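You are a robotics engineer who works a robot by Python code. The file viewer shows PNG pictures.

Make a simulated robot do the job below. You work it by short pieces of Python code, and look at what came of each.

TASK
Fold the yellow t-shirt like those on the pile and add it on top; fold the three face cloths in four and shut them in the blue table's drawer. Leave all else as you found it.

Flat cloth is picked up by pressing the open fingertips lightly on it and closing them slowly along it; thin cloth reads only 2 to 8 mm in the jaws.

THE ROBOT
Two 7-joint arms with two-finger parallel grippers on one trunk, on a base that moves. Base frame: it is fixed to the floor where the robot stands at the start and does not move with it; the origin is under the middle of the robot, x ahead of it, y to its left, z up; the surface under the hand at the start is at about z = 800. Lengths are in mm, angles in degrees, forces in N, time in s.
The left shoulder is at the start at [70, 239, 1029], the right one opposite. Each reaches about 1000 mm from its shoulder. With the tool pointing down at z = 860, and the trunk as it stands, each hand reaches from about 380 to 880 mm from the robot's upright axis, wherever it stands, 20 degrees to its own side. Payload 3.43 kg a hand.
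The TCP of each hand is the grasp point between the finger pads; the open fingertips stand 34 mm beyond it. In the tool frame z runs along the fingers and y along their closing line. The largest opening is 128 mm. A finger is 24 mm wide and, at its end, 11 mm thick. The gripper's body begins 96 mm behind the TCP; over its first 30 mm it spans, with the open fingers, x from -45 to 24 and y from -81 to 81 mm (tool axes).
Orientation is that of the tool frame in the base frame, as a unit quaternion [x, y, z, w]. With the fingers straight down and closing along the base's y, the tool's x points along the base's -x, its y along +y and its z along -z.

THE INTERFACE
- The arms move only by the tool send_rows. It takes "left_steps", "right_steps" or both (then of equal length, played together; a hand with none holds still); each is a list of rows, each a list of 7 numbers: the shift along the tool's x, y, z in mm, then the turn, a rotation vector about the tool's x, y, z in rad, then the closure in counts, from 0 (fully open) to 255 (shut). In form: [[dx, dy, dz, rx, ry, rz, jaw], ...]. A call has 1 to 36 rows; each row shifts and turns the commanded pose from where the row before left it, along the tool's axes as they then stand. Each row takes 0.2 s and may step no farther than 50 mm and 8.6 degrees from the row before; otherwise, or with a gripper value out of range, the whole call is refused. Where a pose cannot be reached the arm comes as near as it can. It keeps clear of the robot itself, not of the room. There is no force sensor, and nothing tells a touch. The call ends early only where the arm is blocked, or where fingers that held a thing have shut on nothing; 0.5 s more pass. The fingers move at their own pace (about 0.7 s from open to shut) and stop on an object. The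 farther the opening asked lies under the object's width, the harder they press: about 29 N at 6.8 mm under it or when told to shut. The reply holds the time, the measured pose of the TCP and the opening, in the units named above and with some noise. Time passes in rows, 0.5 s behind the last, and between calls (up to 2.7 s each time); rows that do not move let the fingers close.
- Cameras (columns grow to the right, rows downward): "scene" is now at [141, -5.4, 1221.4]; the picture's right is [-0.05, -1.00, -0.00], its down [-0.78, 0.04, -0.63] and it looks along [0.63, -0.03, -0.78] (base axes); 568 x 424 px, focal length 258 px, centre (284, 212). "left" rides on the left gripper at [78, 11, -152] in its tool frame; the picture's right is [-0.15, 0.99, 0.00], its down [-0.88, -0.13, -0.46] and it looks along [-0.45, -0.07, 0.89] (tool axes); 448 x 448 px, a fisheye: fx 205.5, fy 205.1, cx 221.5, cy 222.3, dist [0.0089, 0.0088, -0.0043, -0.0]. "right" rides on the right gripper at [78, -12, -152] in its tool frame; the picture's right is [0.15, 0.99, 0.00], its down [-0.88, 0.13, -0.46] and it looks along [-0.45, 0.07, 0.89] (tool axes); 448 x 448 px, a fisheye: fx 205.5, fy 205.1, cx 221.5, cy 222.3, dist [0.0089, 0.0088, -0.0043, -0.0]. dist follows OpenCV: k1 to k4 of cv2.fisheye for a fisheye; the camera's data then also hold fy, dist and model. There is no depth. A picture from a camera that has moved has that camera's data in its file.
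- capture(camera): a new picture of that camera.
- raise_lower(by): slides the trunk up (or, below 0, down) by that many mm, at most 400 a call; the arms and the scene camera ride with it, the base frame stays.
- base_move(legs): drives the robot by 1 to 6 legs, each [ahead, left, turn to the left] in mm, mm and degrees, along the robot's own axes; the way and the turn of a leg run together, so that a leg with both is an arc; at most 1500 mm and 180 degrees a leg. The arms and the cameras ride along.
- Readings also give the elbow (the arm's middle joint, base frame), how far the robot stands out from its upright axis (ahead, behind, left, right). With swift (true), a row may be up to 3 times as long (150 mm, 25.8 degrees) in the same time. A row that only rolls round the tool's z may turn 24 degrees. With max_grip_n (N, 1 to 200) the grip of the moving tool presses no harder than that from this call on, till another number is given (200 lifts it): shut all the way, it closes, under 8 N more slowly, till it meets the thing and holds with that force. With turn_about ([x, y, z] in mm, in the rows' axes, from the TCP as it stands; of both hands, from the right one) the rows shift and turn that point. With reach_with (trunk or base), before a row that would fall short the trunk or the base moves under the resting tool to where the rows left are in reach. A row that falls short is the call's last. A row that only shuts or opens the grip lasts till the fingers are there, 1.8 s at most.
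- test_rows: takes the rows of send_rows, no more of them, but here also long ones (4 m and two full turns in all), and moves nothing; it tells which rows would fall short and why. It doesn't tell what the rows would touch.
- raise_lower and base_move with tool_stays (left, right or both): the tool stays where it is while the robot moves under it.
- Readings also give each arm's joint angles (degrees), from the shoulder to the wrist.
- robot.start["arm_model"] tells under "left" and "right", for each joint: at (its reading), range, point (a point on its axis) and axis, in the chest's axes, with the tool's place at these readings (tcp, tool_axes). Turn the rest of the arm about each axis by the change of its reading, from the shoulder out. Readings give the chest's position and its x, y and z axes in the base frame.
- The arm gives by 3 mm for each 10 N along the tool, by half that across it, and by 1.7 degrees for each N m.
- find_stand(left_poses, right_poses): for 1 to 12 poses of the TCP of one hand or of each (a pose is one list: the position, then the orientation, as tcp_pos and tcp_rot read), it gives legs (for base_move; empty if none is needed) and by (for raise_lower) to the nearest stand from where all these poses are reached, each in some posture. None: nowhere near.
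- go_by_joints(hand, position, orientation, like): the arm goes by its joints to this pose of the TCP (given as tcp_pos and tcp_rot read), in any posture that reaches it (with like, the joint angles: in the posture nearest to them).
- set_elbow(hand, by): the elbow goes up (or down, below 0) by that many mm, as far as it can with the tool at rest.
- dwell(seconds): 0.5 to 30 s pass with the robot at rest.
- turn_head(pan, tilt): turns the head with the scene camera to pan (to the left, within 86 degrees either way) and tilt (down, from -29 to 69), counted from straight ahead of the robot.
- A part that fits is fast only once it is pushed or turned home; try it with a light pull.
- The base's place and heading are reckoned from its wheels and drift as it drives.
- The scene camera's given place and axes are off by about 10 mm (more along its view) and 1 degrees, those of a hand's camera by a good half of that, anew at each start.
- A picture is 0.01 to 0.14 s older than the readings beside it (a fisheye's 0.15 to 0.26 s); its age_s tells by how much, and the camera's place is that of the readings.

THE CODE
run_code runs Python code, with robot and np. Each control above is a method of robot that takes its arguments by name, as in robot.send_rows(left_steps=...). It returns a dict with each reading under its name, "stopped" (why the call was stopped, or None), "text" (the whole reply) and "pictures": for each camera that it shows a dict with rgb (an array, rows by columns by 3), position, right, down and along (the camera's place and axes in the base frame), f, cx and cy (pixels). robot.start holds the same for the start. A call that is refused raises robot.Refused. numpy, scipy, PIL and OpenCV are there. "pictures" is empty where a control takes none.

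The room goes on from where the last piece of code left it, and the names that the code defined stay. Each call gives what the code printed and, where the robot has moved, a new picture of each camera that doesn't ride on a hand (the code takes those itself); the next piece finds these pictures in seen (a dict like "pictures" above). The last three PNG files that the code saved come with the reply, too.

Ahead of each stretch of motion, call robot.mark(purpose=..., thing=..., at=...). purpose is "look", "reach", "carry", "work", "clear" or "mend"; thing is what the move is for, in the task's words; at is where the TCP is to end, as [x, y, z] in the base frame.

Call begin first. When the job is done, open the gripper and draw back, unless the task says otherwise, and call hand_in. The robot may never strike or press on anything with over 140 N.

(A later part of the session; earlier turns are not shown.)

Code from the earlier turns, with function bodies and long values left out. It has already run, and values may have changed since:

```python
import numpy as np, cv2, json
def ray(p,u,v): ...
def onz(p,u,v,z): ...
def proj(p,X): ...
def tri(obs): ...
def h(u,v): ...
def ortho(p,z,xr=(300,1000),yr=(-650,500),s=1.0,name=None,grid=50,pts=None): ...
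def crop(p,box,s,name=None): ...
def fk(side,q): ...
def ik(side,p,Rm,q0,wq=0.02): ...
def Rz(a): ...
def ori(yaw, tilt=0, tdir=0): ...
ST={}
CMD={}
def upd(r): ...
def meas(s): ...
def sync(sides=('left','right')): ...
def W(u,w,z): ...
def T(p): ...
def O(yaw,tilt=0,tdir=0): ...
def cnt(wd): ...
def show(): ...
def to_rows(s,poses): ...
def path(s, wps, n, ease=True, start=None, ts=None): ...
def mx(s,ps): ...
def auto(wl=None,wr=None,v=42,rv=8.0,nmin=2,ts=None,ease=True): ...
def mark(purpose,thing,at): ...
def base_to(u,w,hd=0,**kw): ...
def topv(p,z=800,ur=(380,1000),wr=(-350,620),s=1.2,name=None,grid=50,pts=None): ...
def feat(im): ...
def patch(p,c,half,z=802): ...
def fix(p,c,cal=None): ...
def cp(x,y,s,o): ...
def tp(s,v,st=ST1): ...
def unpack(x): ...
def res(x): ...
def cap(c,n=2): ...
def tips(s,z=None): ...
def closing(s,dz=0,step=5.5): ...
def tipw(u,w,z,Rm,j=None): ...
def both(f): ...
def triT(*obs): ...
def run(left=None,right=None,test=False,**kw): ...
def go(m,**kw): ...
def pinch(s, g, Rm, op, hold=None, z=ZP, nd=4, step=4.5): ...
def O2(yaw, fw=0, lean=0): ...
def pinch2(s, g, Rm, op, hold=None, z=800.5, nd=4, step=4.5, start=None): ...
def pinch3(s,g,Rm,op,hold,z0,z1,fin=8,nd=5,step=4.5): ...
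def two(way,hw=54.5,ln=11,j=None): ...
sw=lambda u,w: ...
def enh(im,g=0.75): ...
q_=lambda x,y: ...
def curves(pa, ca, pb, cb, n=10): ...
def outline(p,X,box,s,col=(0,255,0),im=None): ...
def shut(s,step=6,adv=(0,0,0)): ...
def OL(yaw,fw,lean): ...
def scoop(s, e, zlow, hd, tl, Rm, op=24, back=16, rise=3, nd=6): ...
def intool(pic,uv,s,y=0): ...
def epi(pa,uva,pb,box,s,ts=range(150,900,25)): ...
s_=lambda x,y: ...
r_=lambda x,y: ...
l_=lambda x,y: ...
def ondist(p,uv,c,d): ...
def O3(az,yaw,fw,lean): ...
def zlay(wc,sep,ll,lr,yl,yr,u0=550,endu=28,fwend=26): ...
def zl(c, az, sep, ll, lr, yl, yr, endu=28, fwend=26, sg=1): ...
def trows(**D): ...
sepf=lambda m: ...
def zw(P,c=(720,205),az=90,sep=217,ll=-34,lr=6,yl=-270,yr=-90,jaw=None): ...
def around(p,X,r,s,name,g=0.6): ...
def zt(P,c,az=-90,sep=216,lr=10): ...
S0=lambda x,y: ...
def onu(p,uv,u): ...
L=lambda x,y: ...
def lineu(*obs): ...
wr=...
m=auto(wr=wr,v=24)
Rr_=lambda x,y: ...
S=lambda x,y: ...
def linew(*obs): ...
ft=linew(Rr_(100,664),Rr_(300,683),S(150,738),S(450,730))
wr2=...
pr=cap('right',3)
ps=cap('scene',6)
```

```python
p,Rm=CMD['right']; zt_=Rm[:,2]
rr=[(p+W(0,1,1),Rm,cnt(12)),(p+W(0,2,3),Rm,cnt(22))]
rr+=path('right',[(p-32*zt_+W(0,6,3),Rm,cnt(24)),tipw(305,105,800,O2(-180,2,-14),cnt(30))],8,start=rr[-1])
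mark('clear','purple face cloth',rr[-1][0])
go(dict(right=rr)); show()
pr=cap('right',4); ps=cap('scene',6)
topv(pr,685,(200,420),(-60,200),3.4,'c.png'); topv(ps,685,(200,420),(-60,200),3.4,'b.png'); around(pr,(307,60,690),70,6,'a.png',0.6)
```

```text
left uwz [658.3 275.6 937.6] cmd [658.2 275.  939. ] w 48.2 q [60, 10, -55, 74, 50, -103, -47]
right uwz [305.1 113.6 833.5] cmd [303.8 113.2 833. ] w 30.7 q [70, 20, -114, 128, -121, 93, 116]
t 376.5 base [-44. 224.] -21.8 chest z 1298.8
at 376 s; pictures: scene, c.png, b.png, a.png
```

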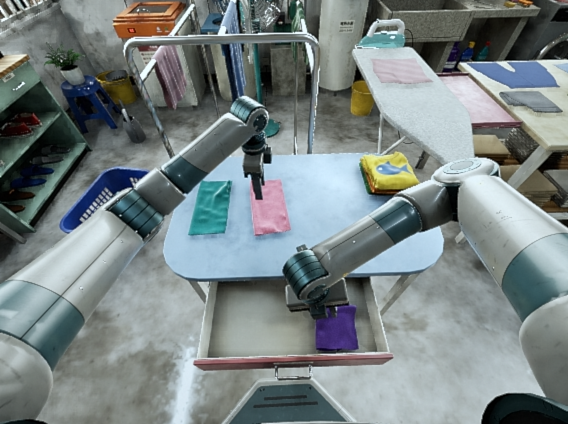

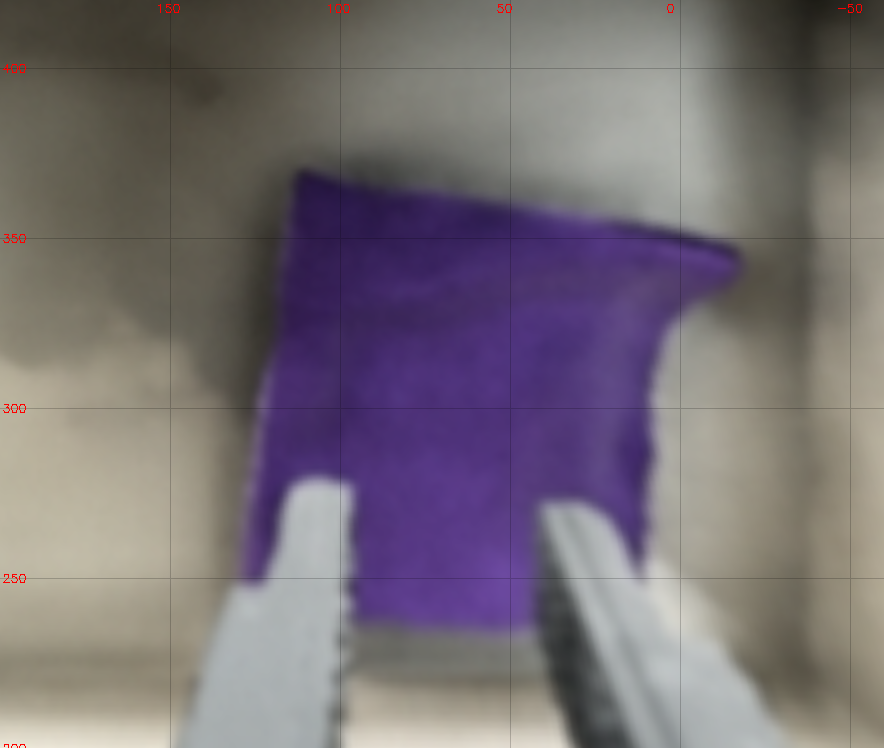

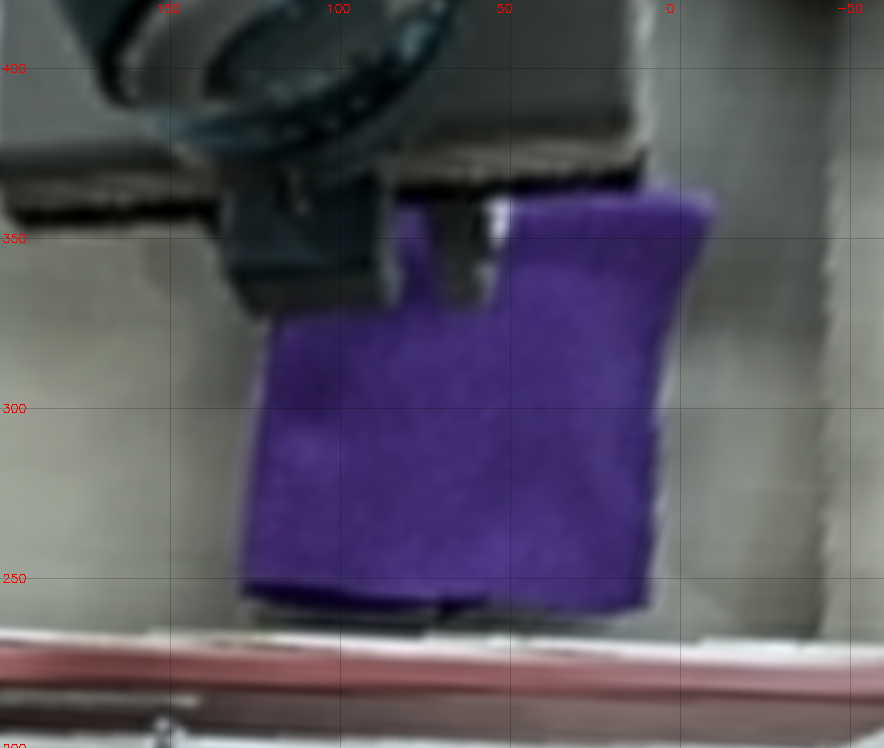

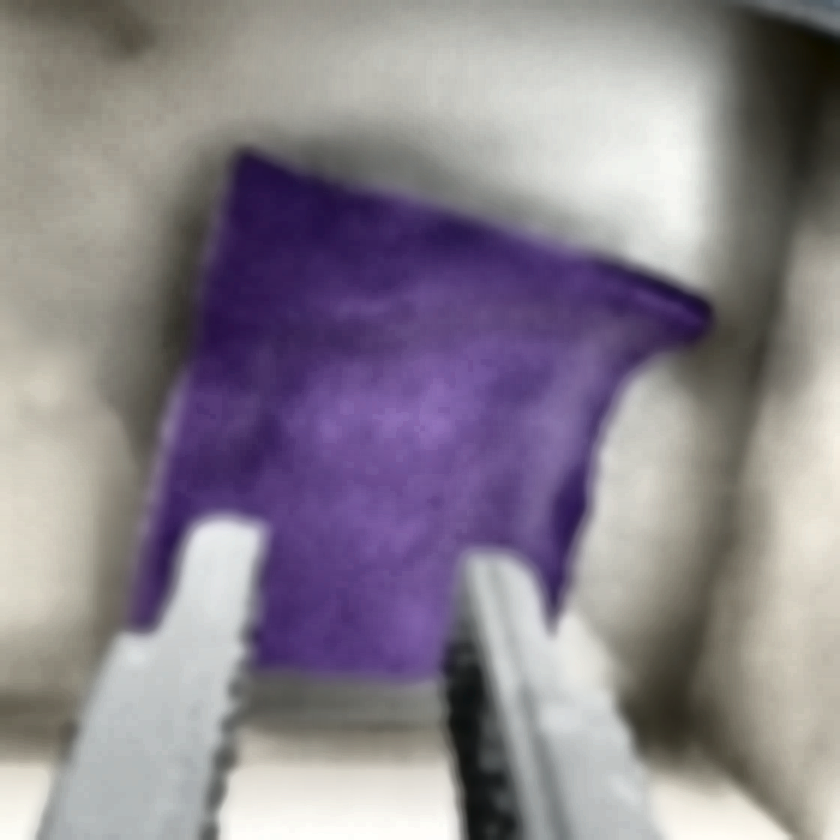

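```python
wr=[tipw(300,20,812,O2(-180,0,15)),tipw(295,-55,795,O2(-180,0,40))]
mark('look','purple face cloth: its open end',wr[-1][0])
go(auto(wr=wr)); show()
pr=cap('right',8); ps=cap('scene',10)
around(pr,(305,50,690),60,7.5,'a.png',0.5); around(ps,(305,60,690),32,14,'b.png',0.5); topv(pr,676,(200,420),(-60,200),3.4,'c.png')
```

```text
left uwz [658.4 274.8 937.9] cmd [658.2 275.  939. ] w 48.2 q [60, 10, -55, 73, 50, -103, -47]
right uwz [295.8 -76.8 822. ] cmd [295.  -76.9 821. ] w 30.7 q [68, 76, -120, 120, -73, 24, 14]
t 379.9 base [-44. 224.] -21.8 chest z 1298.5
at 380 s; pictures: scene, a.png, b.png, c.png
```

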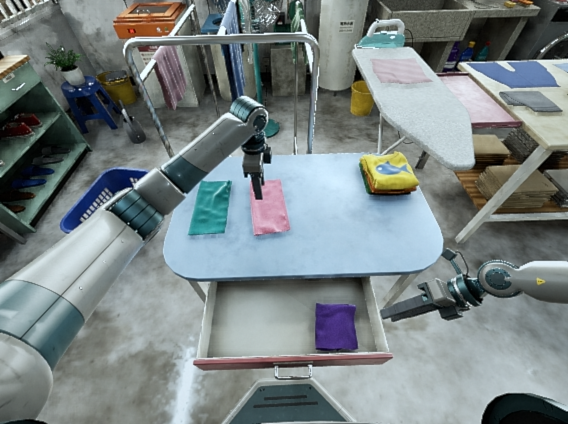

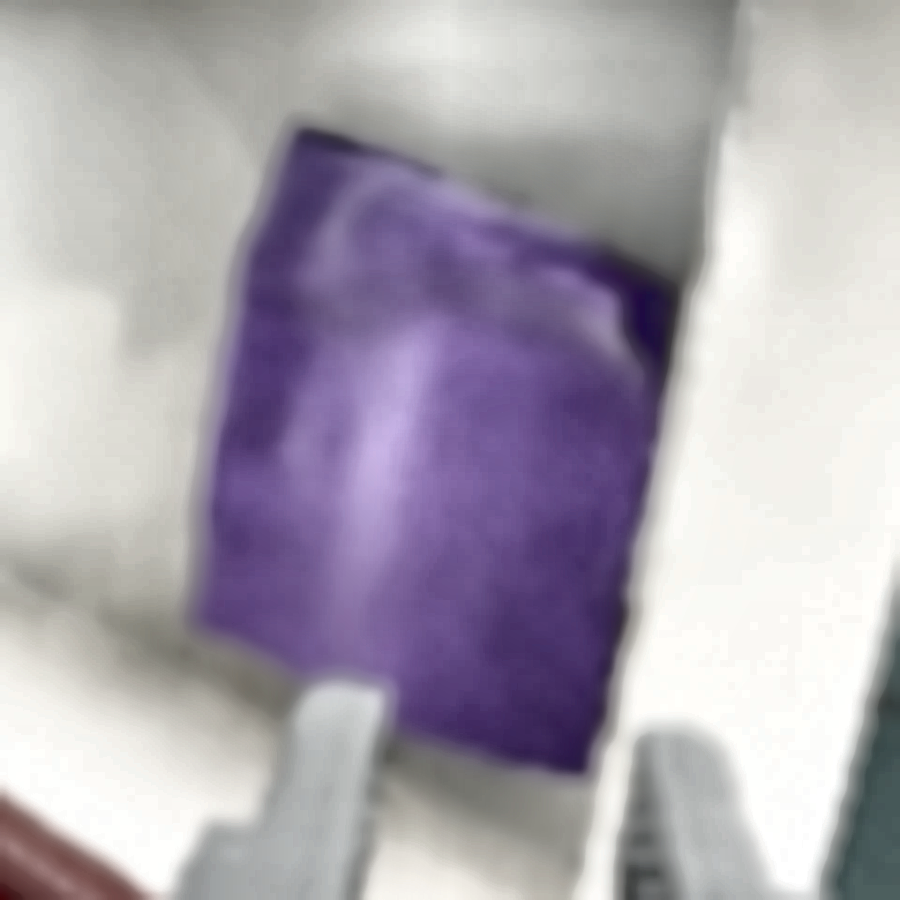

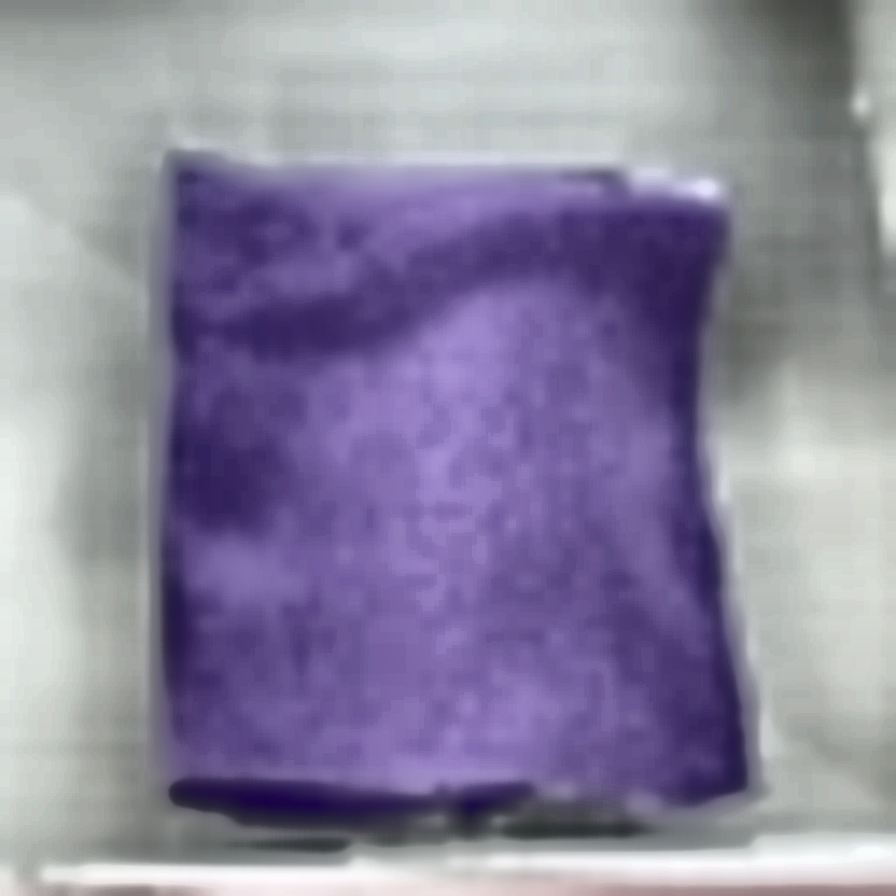

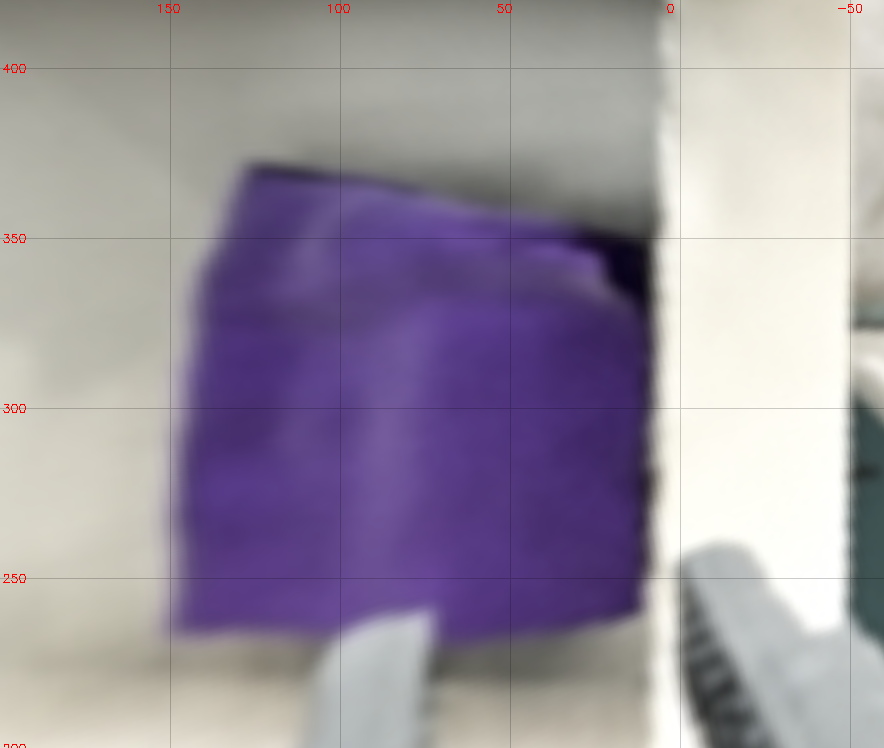

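```python
wr=[tipw(305,5,810,O2(-180,-10,20)),tipw(322,55,768,O2(-180,-20,0))]
mark('look','purple face cloth: its layers',wr[-1][0])
go(auto(wr=wr)); show()
pr=cap('right',12); print(T(pr['position']).round())
around(pr,(340,60,690),55,8,'a.png',0.45); topv(pr,676,(250,420),(-50,170),4,'c.png')
```

```text
left uwz [658.5 275.1 937.8] cmd [658.2 275.  939. ] w 48.2 q [60, 10, -55, 74, 50, -103, -47]
right uwz [335.   55.6 800.7] cmd [333.6  55.  799.9] w 30.7 q [77, 34, -120, 114, -96, 63, 80]
t 382.6 base [-44. 224.] -21.8 chest z 1298.5
[454.  65. 911.]
at 383 s; pictures: scene, a.png, c.png
```

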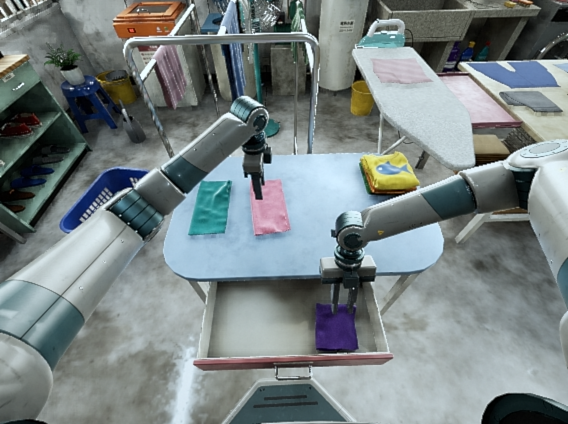

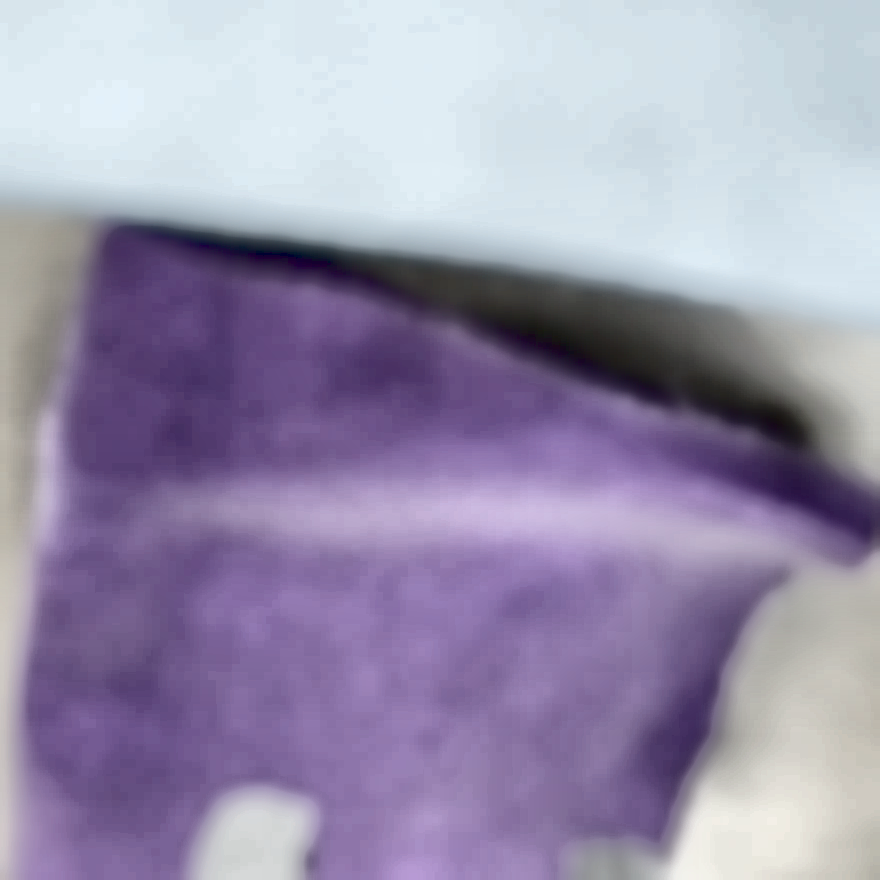

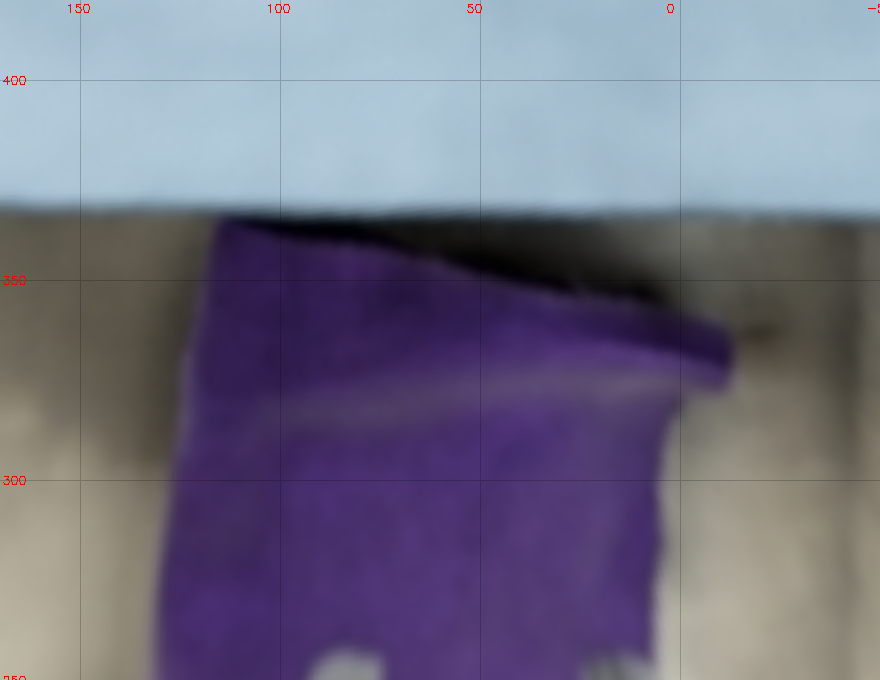

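```python
Rp=O2(-188,0,0); e=np.array([np.cos(np.radians(82)),np.sin(np.radians(82))]); g=np.array([302,107.5]); op=34
mark('mend','purple face cloth: lower half tucked under',tipw(*g,683,Rp)[0])
rr=path('right',[tipw(*g,725,Rp,cnt(op)),tipw(*g,683,Rp,cnt(op))],8); p=rr[-1][0]
for w_ in (29,24,19,14,10): rr.append((p+W(*e,0)*(op-w_)/2*0.6,Rp,cnt(w_)))
rr.append((rr[-1][0],Rp,255)); 
go(dict(right=rr)); show()
pr=cap('right',4); ps=cap('scene',6)
around(pr,(303,90,690),110,4,'a.png',0.5); around(ps,(305,80,690),36,12,'b.png',0.5)
```

```text
left uwz [658.1 275.3 938. ] cmd [658.2 275.  939. ] w 48.2 q [60, 10, -55, 73, 50, -103, -47]
right uwz [304.2 114.2 720. ] cmd [303.  114.6 717. ] w 1.9 q [64, 26, -123, 118, -135, 67, 117]
t 386.2 base [-44. 224.] -21.8 chest z 1298.2
at 386 s; pictures: scene, a.png, b.png
```

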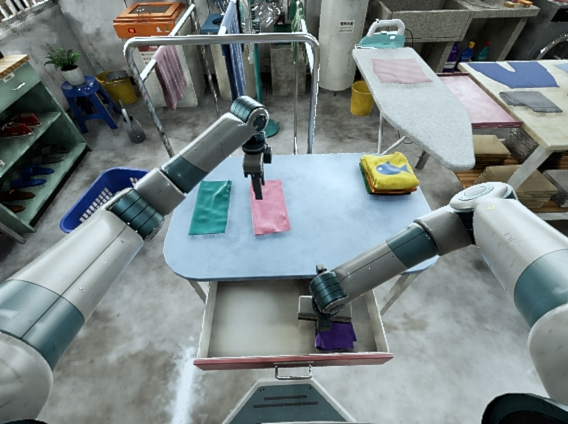

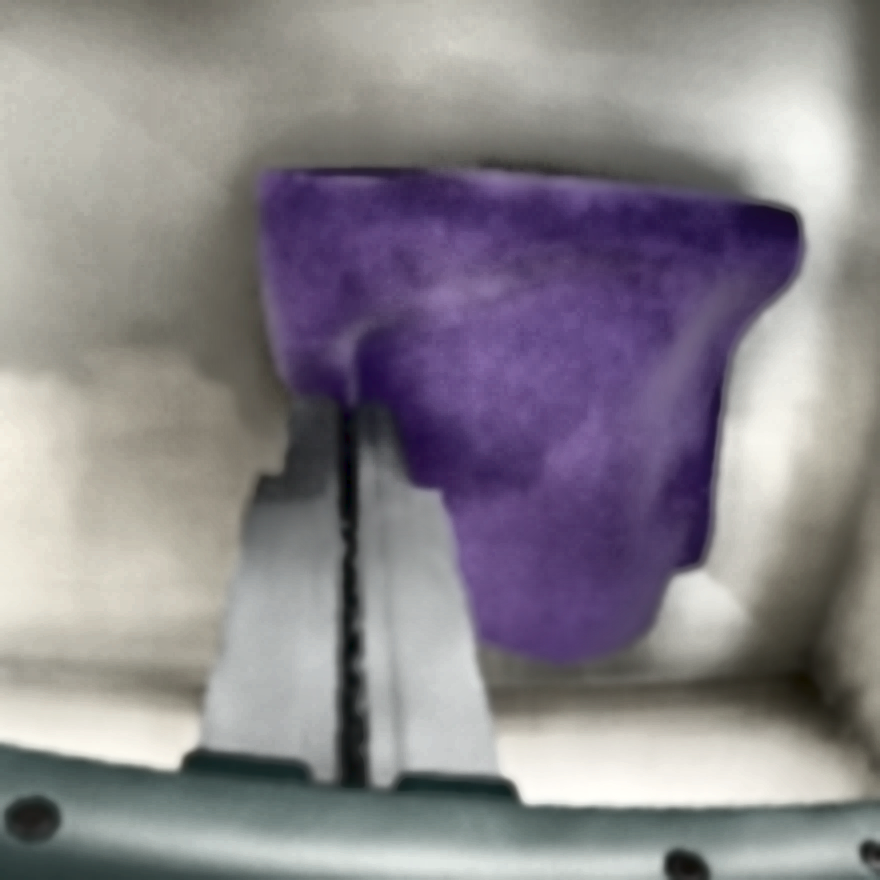

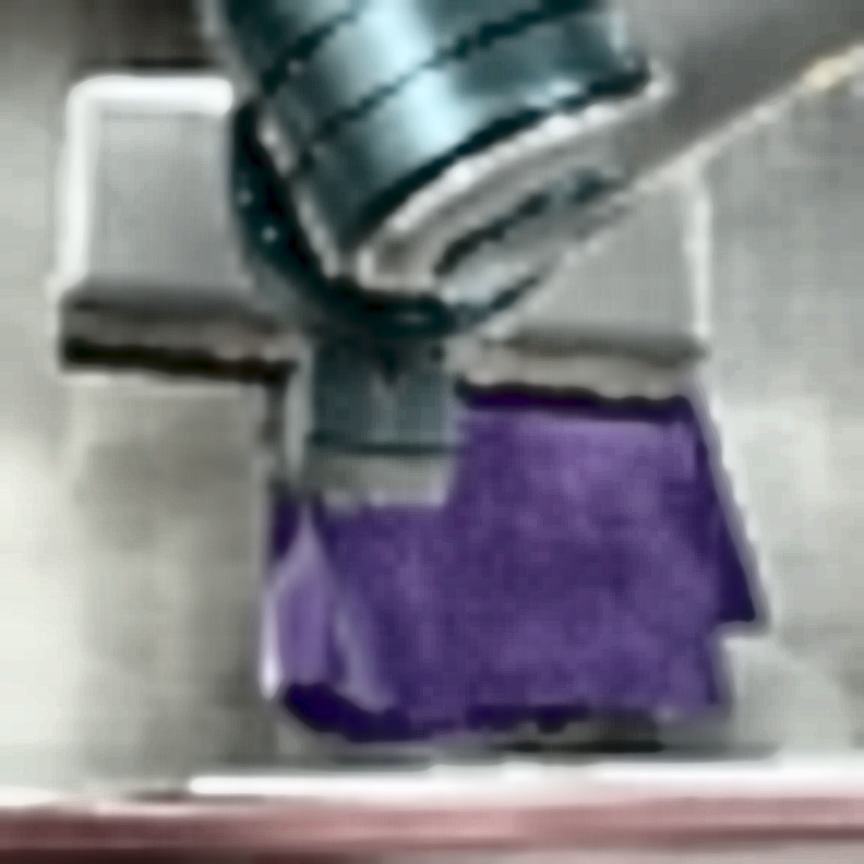

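```python
pe,_=CMD['right']
rr=[]
for w_ in (12,17,22,27,32): rr.append((p+W(*e,0)*(op-w_)/2*0.6+[0,0,1.5],Rp,cnt(w_)))
Rf=O2(-272,0,10)
rr+=path('right',[tipw(302,106,722,Rp,cnt(36)),tipw(318,55,760,O2(-230,0,6),cnt(55)),tipw(332,5,748,Rf,cnt(76))],16,start=rr[-1])
print(mx('right',rr))
mark('mend','purple face cloth: look into its open end',rr[-1][0])
go(dict(right=rr)); show()
pr=cap('right',12); ps=cap('scene',8); print(T(pr['position']).round())
around(pr,(320,20,690),60,7.5,'a.png',0.45); topv(pr,676,(220,400),(-50,150),4.4,'c.png'); around(ps,(305,60,690),36,12,'b.png',0.5)
```

```text
(np.float64(23.748215347392165), np.float64(6.794080375283183))
left uwz [658.6 274.9 937.8] cmd [658.2 275.  939. ] w 48.2 q [60, 10, -55, 73, 50, -103, -47]
right uwz [333.   -1.2 781.5] cmd [332.   -0.9 781.5] w 76.0 q [53, 55, -98, 126, -129, 64, 170]
t 391.0 base [-44. 224.] -21.8 chest z 1298.9
[ 340. -100.  912.]
at 391 s; pictures: scene, a.png, c.png, b.png
```

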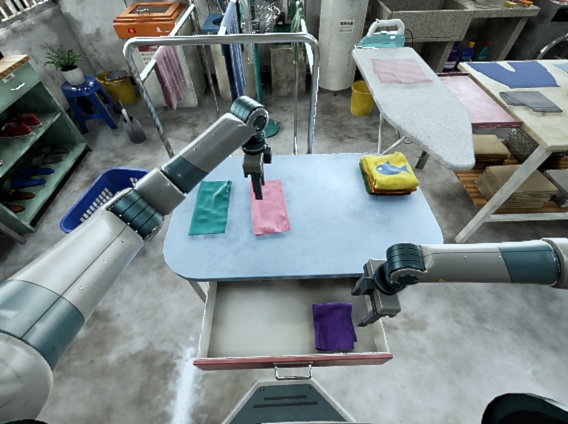

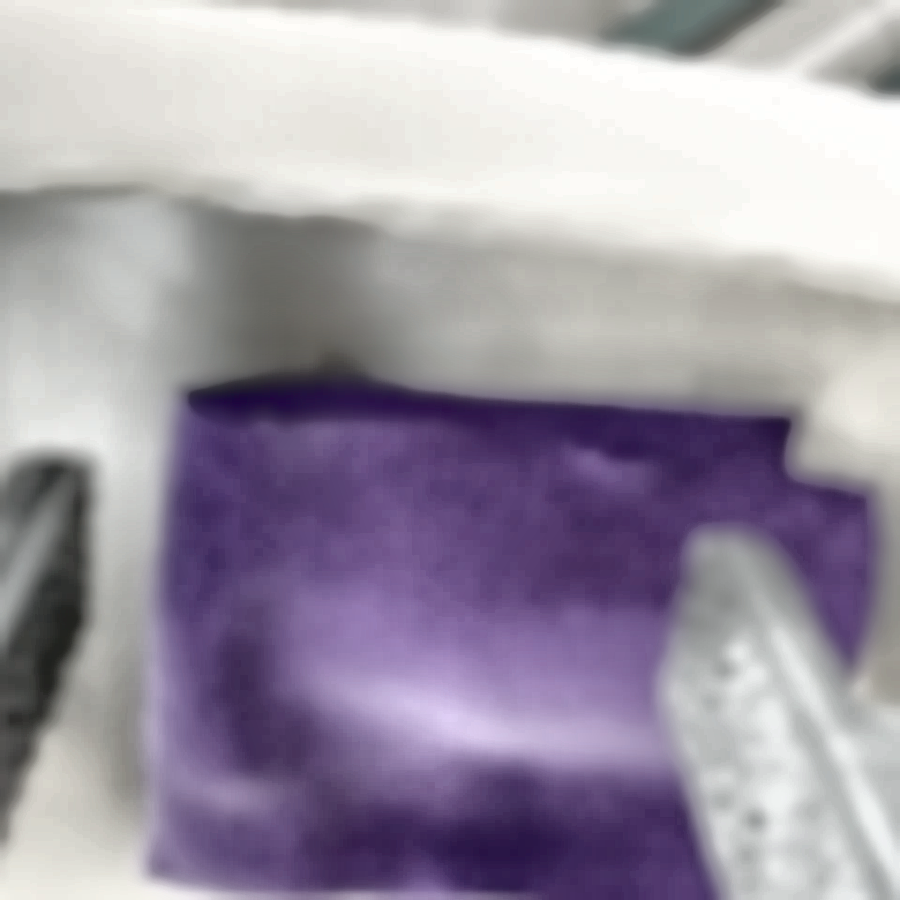

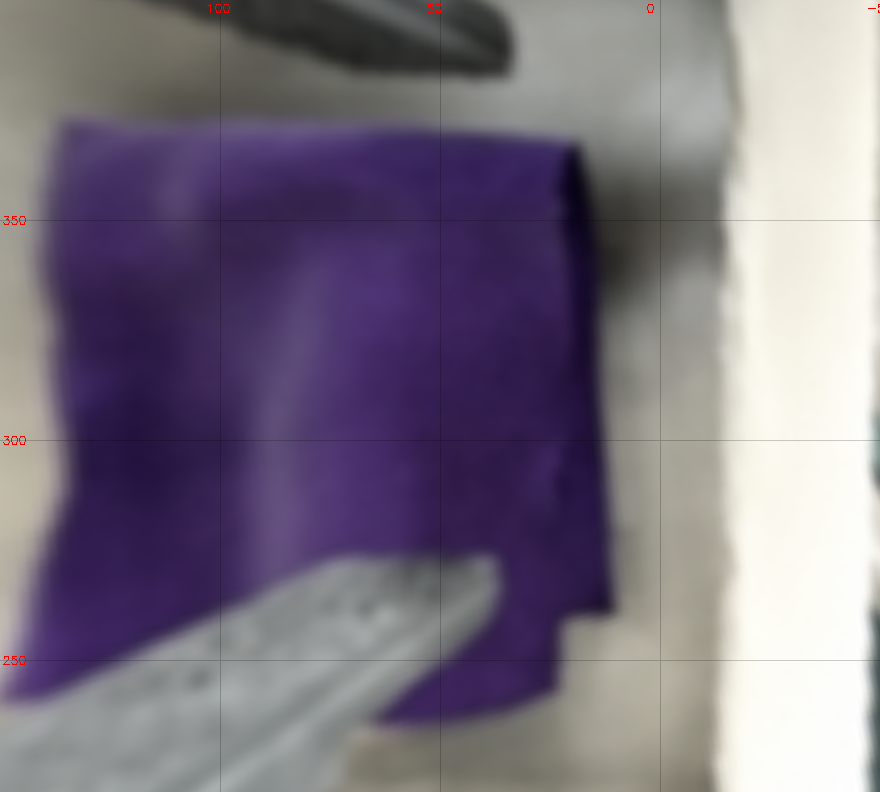

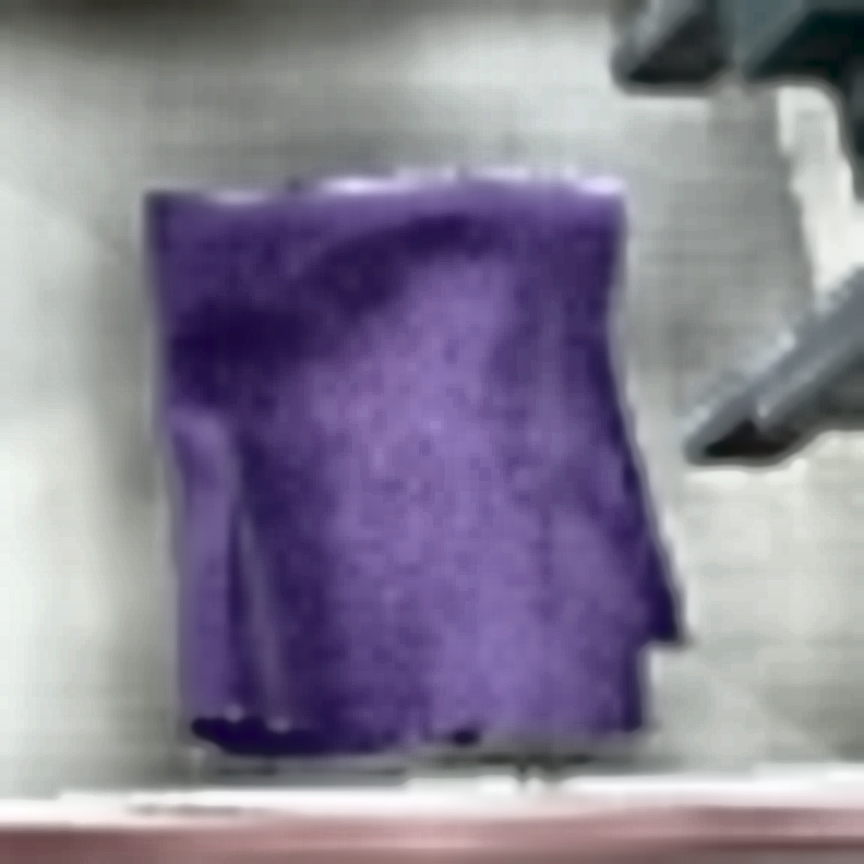

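```python
u_,v_=proj(pr,W(320,20,690)); o1=(int(u_-60),int(v_-60)); u_,v_=proj(ps,W(305,60,690)); o2=(int(u_-36),int(v_-36))
print('tube end',triT((pr,cp(188,398,7.5,o1)),(ps,cp(622,186,12,o2))),'inner corner',triT((pr,cp(795,420,7.5,o1)),(ps,cp(683,640,12,o2))),'outer',triT((pr,cp(872,495,7.5,o1)),(ps,cp(643,730,12,o2))))
Rf=O2(-262,0,2); op=35
g=np.array([353.,26.])
rr=path('right',[tipw(348,22,715,Rf,cnt(op+4)),tipw(*g,677.5,Rf,cnt(op))],7)
lift=path('right',[tipw(340,40,760,O2(-255,0,5)),tipw(370,60,900,O2(-235,-5,5)),tipw(560,70,1085,O2(-230,0,5))],24,start=rr[-1])
print(trows(right=rr+lift))
```

```text
tube end (array([363.,   6., 703.]), [0.2, 0.2]) inner corner (array([262.,   9., 681.]), [1.0, 1.0]) outer (array([244.,  23., 680.]), [1.2, 1.2])
OK
at 391 s; pictures: scene
```

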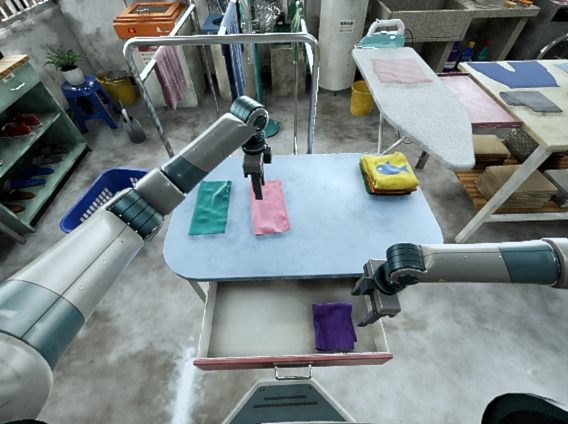

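```python
g=np.array([351.,11.]); op=36
mark('mend','purple face cloth: end of its first fold',tipw(*g,687,Rf)[0])
rr=path('right',[tipw(348,10,722,Rf,cnt(op+6)),tipw(*g,687,Rf,cnt(op))],6); p=rr[-1][0]
for w_ in (30,24,18,12,8): rr.append((p+W(1,0,0)*(op-w_)/2*0.3,Rf,cnt(w_)))
rr.append((rr[-1][0],Rf,255))
go(dict(right=rr)); show()
if ST['right_width']>1.2:
    go(dict(right=path('right',[tipw(350,38,748,O2(-260,0,5))],6))); show()
pr=cap('right',8); ps=cap('scene',8)
around(pr,(315,50,700),75,6,'a.png',0.45); around(ps,(305,60,690),40,11,'b.png',0.5)
```

```text
left uwz [658.5 274.8 937.9] cmd [658.2 275.  939. ] w 48.2 q [60, 10, -55, 74, 50, -103, -47]
right uwz [356.    9.3 721.3] cmd [355.2   9.8 721. ] w 2.9 q [53, 46, -102, 115, -132, 68, 163]
t 399.1 base [-44. 224.] -21.8 chest z 1297.9
left uwz [658.5 274.9 937.8] cmd [658.2 275.  939. ] w 48.2 q [60, 10, -55, 74, 50, -103, -47]
right uwz [351.   34.8 781.8] cmd [350.   35.  781.9] w 2.9 q [56, 46, -100, 124, -129, 72, 165]
t 400.7 base [-44. 224.] -21.8 chest z 1298.2
at 401 s; pictures: scene, a.png, b.png
```

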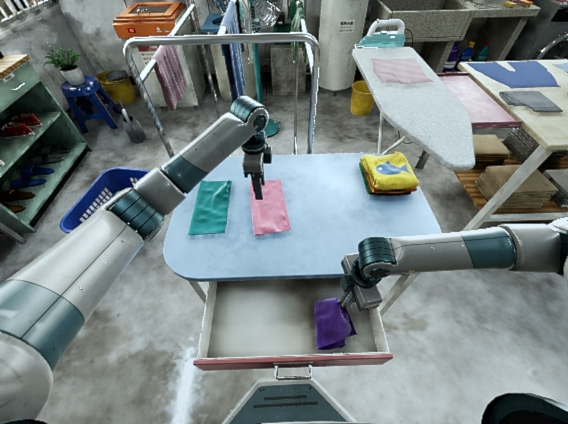

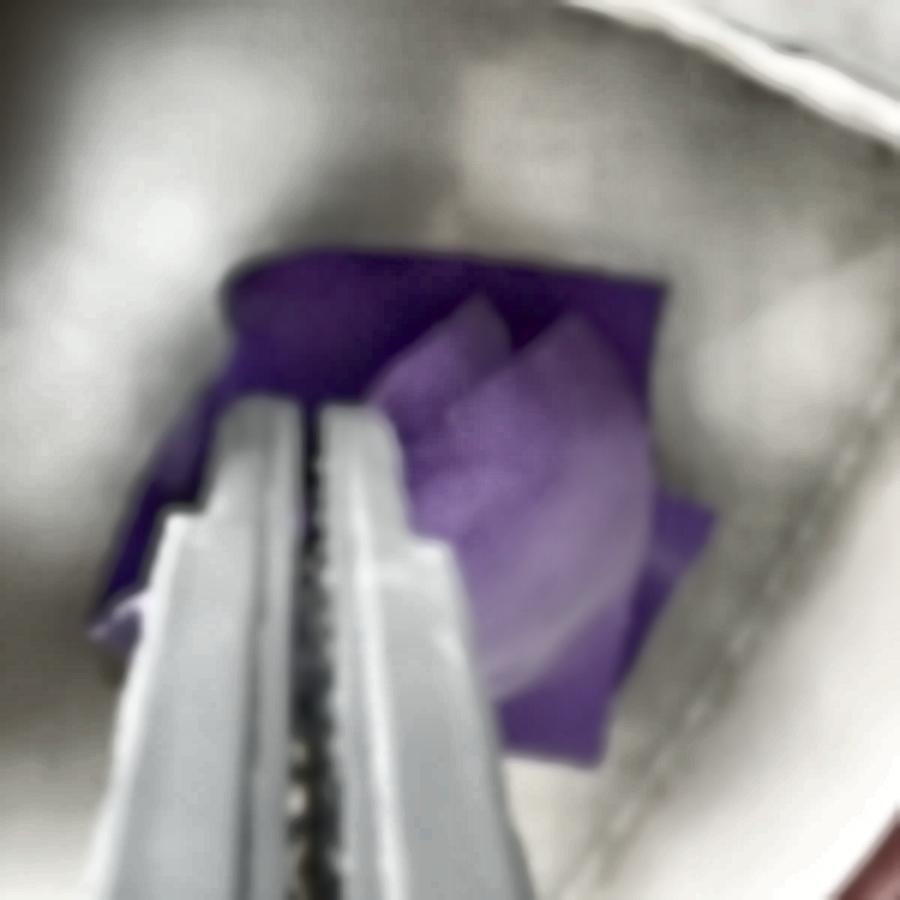

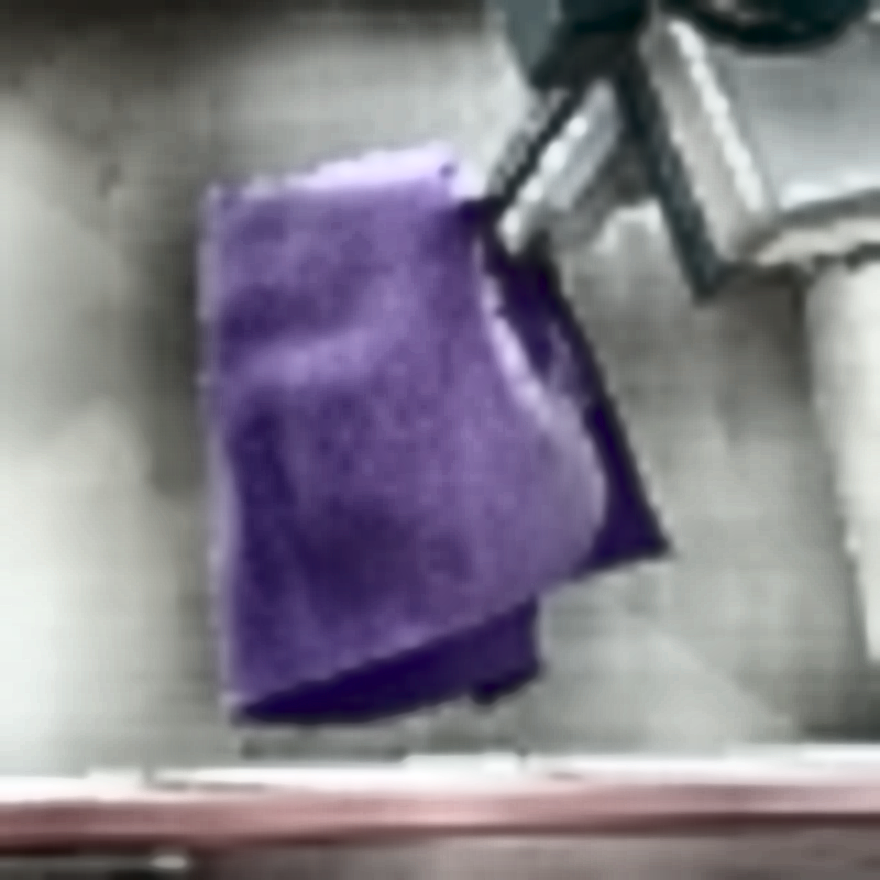

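```python
wr=[tipw(350,60,830,O2(-255,-3,5)),tipw(375,65,950,O2(-248,-6,5)),tipw(450,65,1055,O2(-243,-3,5)),tipw(560,60,1085,O2(-240,0,5))]
wl=[tipw(620,290,915,O2(-92,0,-30)),tipw(570,250,900,O2(-90,0,-60),cnt(40))]
m=auto(wl=wl,wr=wr,v=26)
mark('mend','purple face cloth: hang it out',wr[-1][0])
go(m); show()
upd(robot.dwell(seconds=4))
pr=cap('right',2); ps=cap('scene',2); pl=cap('left',2)
X=(560,60,950)
print(around(pr,X,90,5,'c.png',0.6),around(ps,X,60,7.5,'b.png',0.6),around(pl,X,130,3.5,'a.png',0.6))
```

```text
left uwz [569.7 279.7 916.8] cmd [570.  279.4 917. ] w 39.0 q [30, 20, -24, 88, 84, -80, -63]
right uwz [ 561.4   57.9 1118.7] cmd [ 560.    57.  1118.9] w 2.9 q [91, 38, -83, 102, -86, 93, 125]
t 407.0 base [-44. 224.] -21.8 chest z 1297.7
(137, 77) (274, 142) (97, 117)
at 411 s; pictures: scene, c.png, b.png, a.png
```

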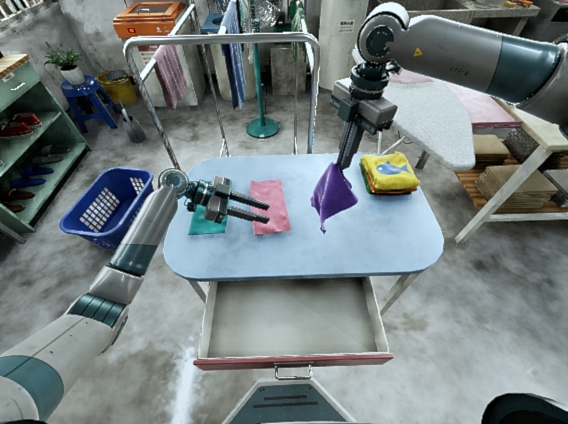

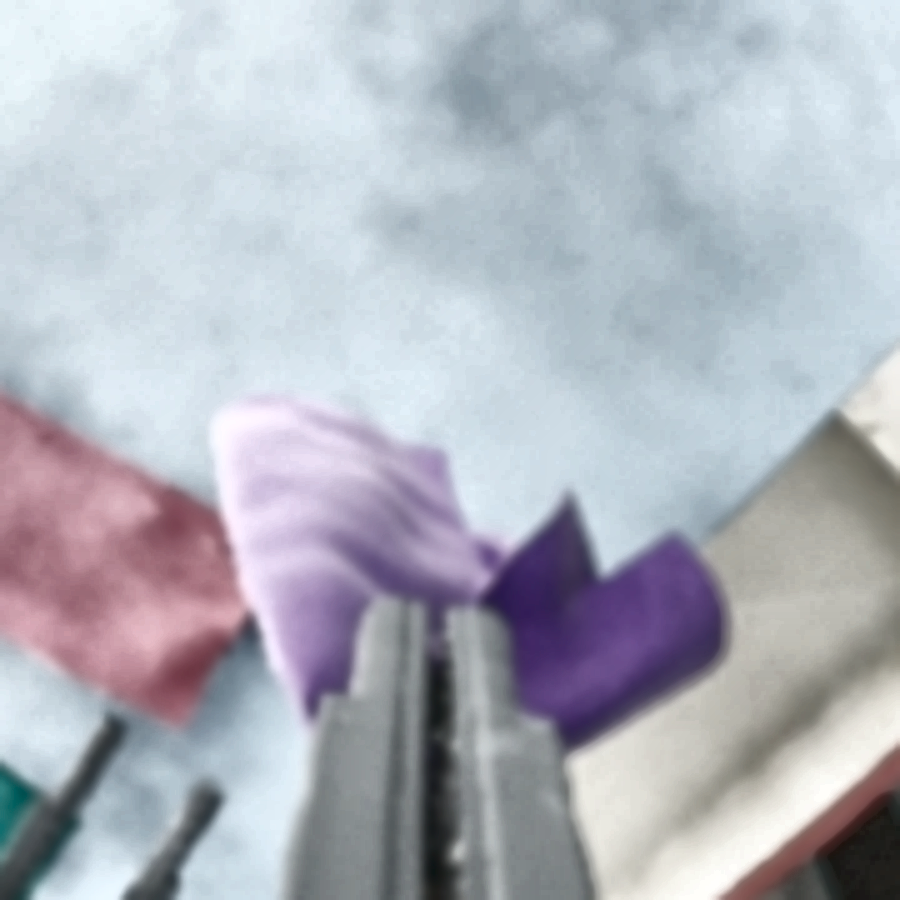

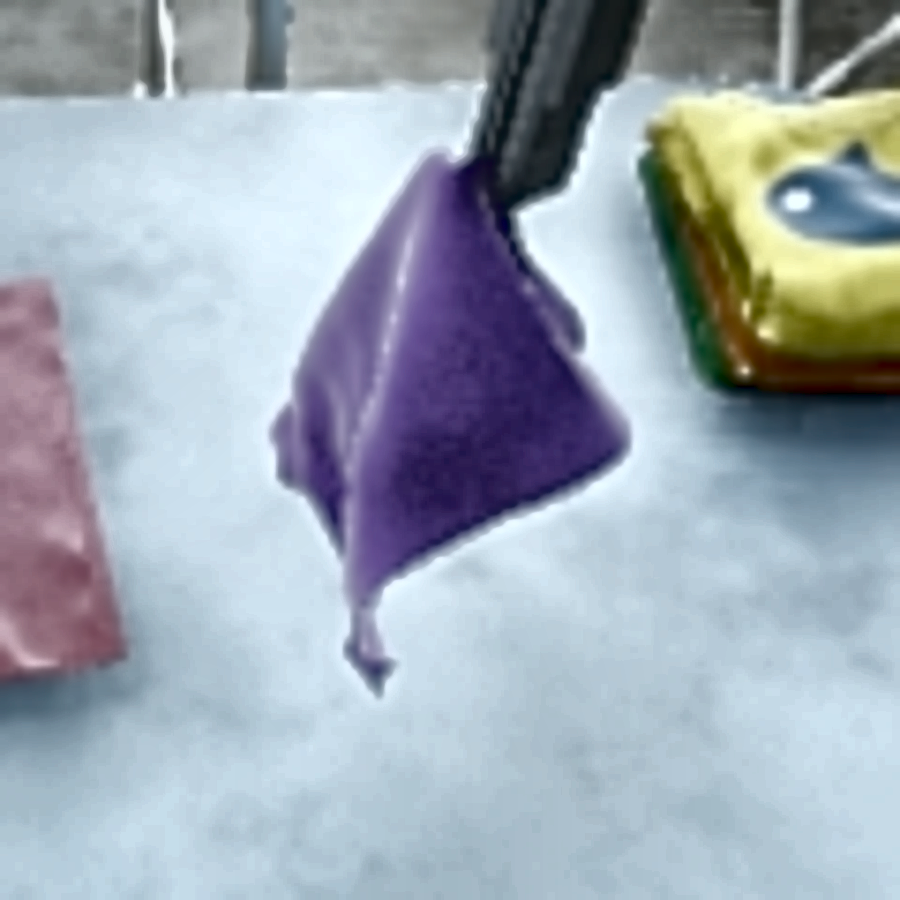

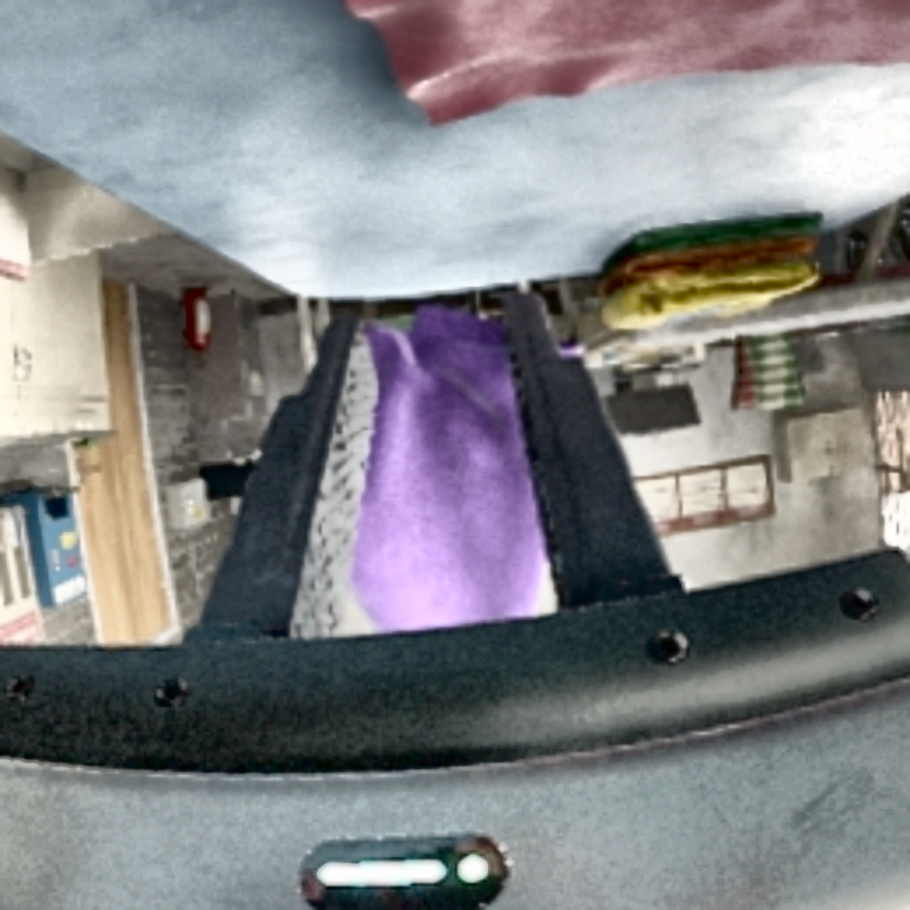

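```python
Rr_=lambda x,y:(pr,cp(x,y,5,(137,77))); S=lambda x,y:(ps,cp(x,y,7.5,(274,142))); L=lambda x,y:(pl,cp(x,y,3.5,(97,117)))
tipR=meas('right')[0]+34*meas('right')[1][:,2]
def rep(n,*o):
    X,e=triT(*o); print(n,X,e,round(np.linalg.norm(W(*X)-tipR)))
rep('spine end',Rr_(215,425),L(583,350)); rep('spine end S',Rr_(215,425),S(275,440)); rep('S2',S(275,440),L(583,350)); rep('S3',S(288,485),L(583,350))
rep('inner low corner',Rr_(445,453),L(417,308))
rep('outer low corner',S(378,692),L(370,322))
rep('outer near',Rr_(680,535),S(630,440)); rep('inner near',Rr_(570,493),S(580,345))
around(pl,(590,60,870),55,8,'a.png',0.5); around(pr,(600,60,880),45,10,'c.png',0.6); around(ps,(590,70,900),28,16,'b.png',0.5)
```

```text
spine end [629. 115. 902.] [0.5, 0.5] 202
spine end S [628. 119. 887.] [2.3, 2.3] 217
S2 [624. 119. 899.] [6.2, 6.2] 205
S3 [617. 115. 892.] [15.7, 15.7] 208
inner low corner [551.  82. 867.] [0.2, 0.2] 219
outer low corner [520.  86. 867.] [7.2, 7.2] 223
outer near [ 511.   23. 1012.] [2.2, 2.2] 96
inner near [ 544.   32. 1023.] [0.0, 0.0] 70
at 411 s; pictures: a.png, c.png, b.png
```

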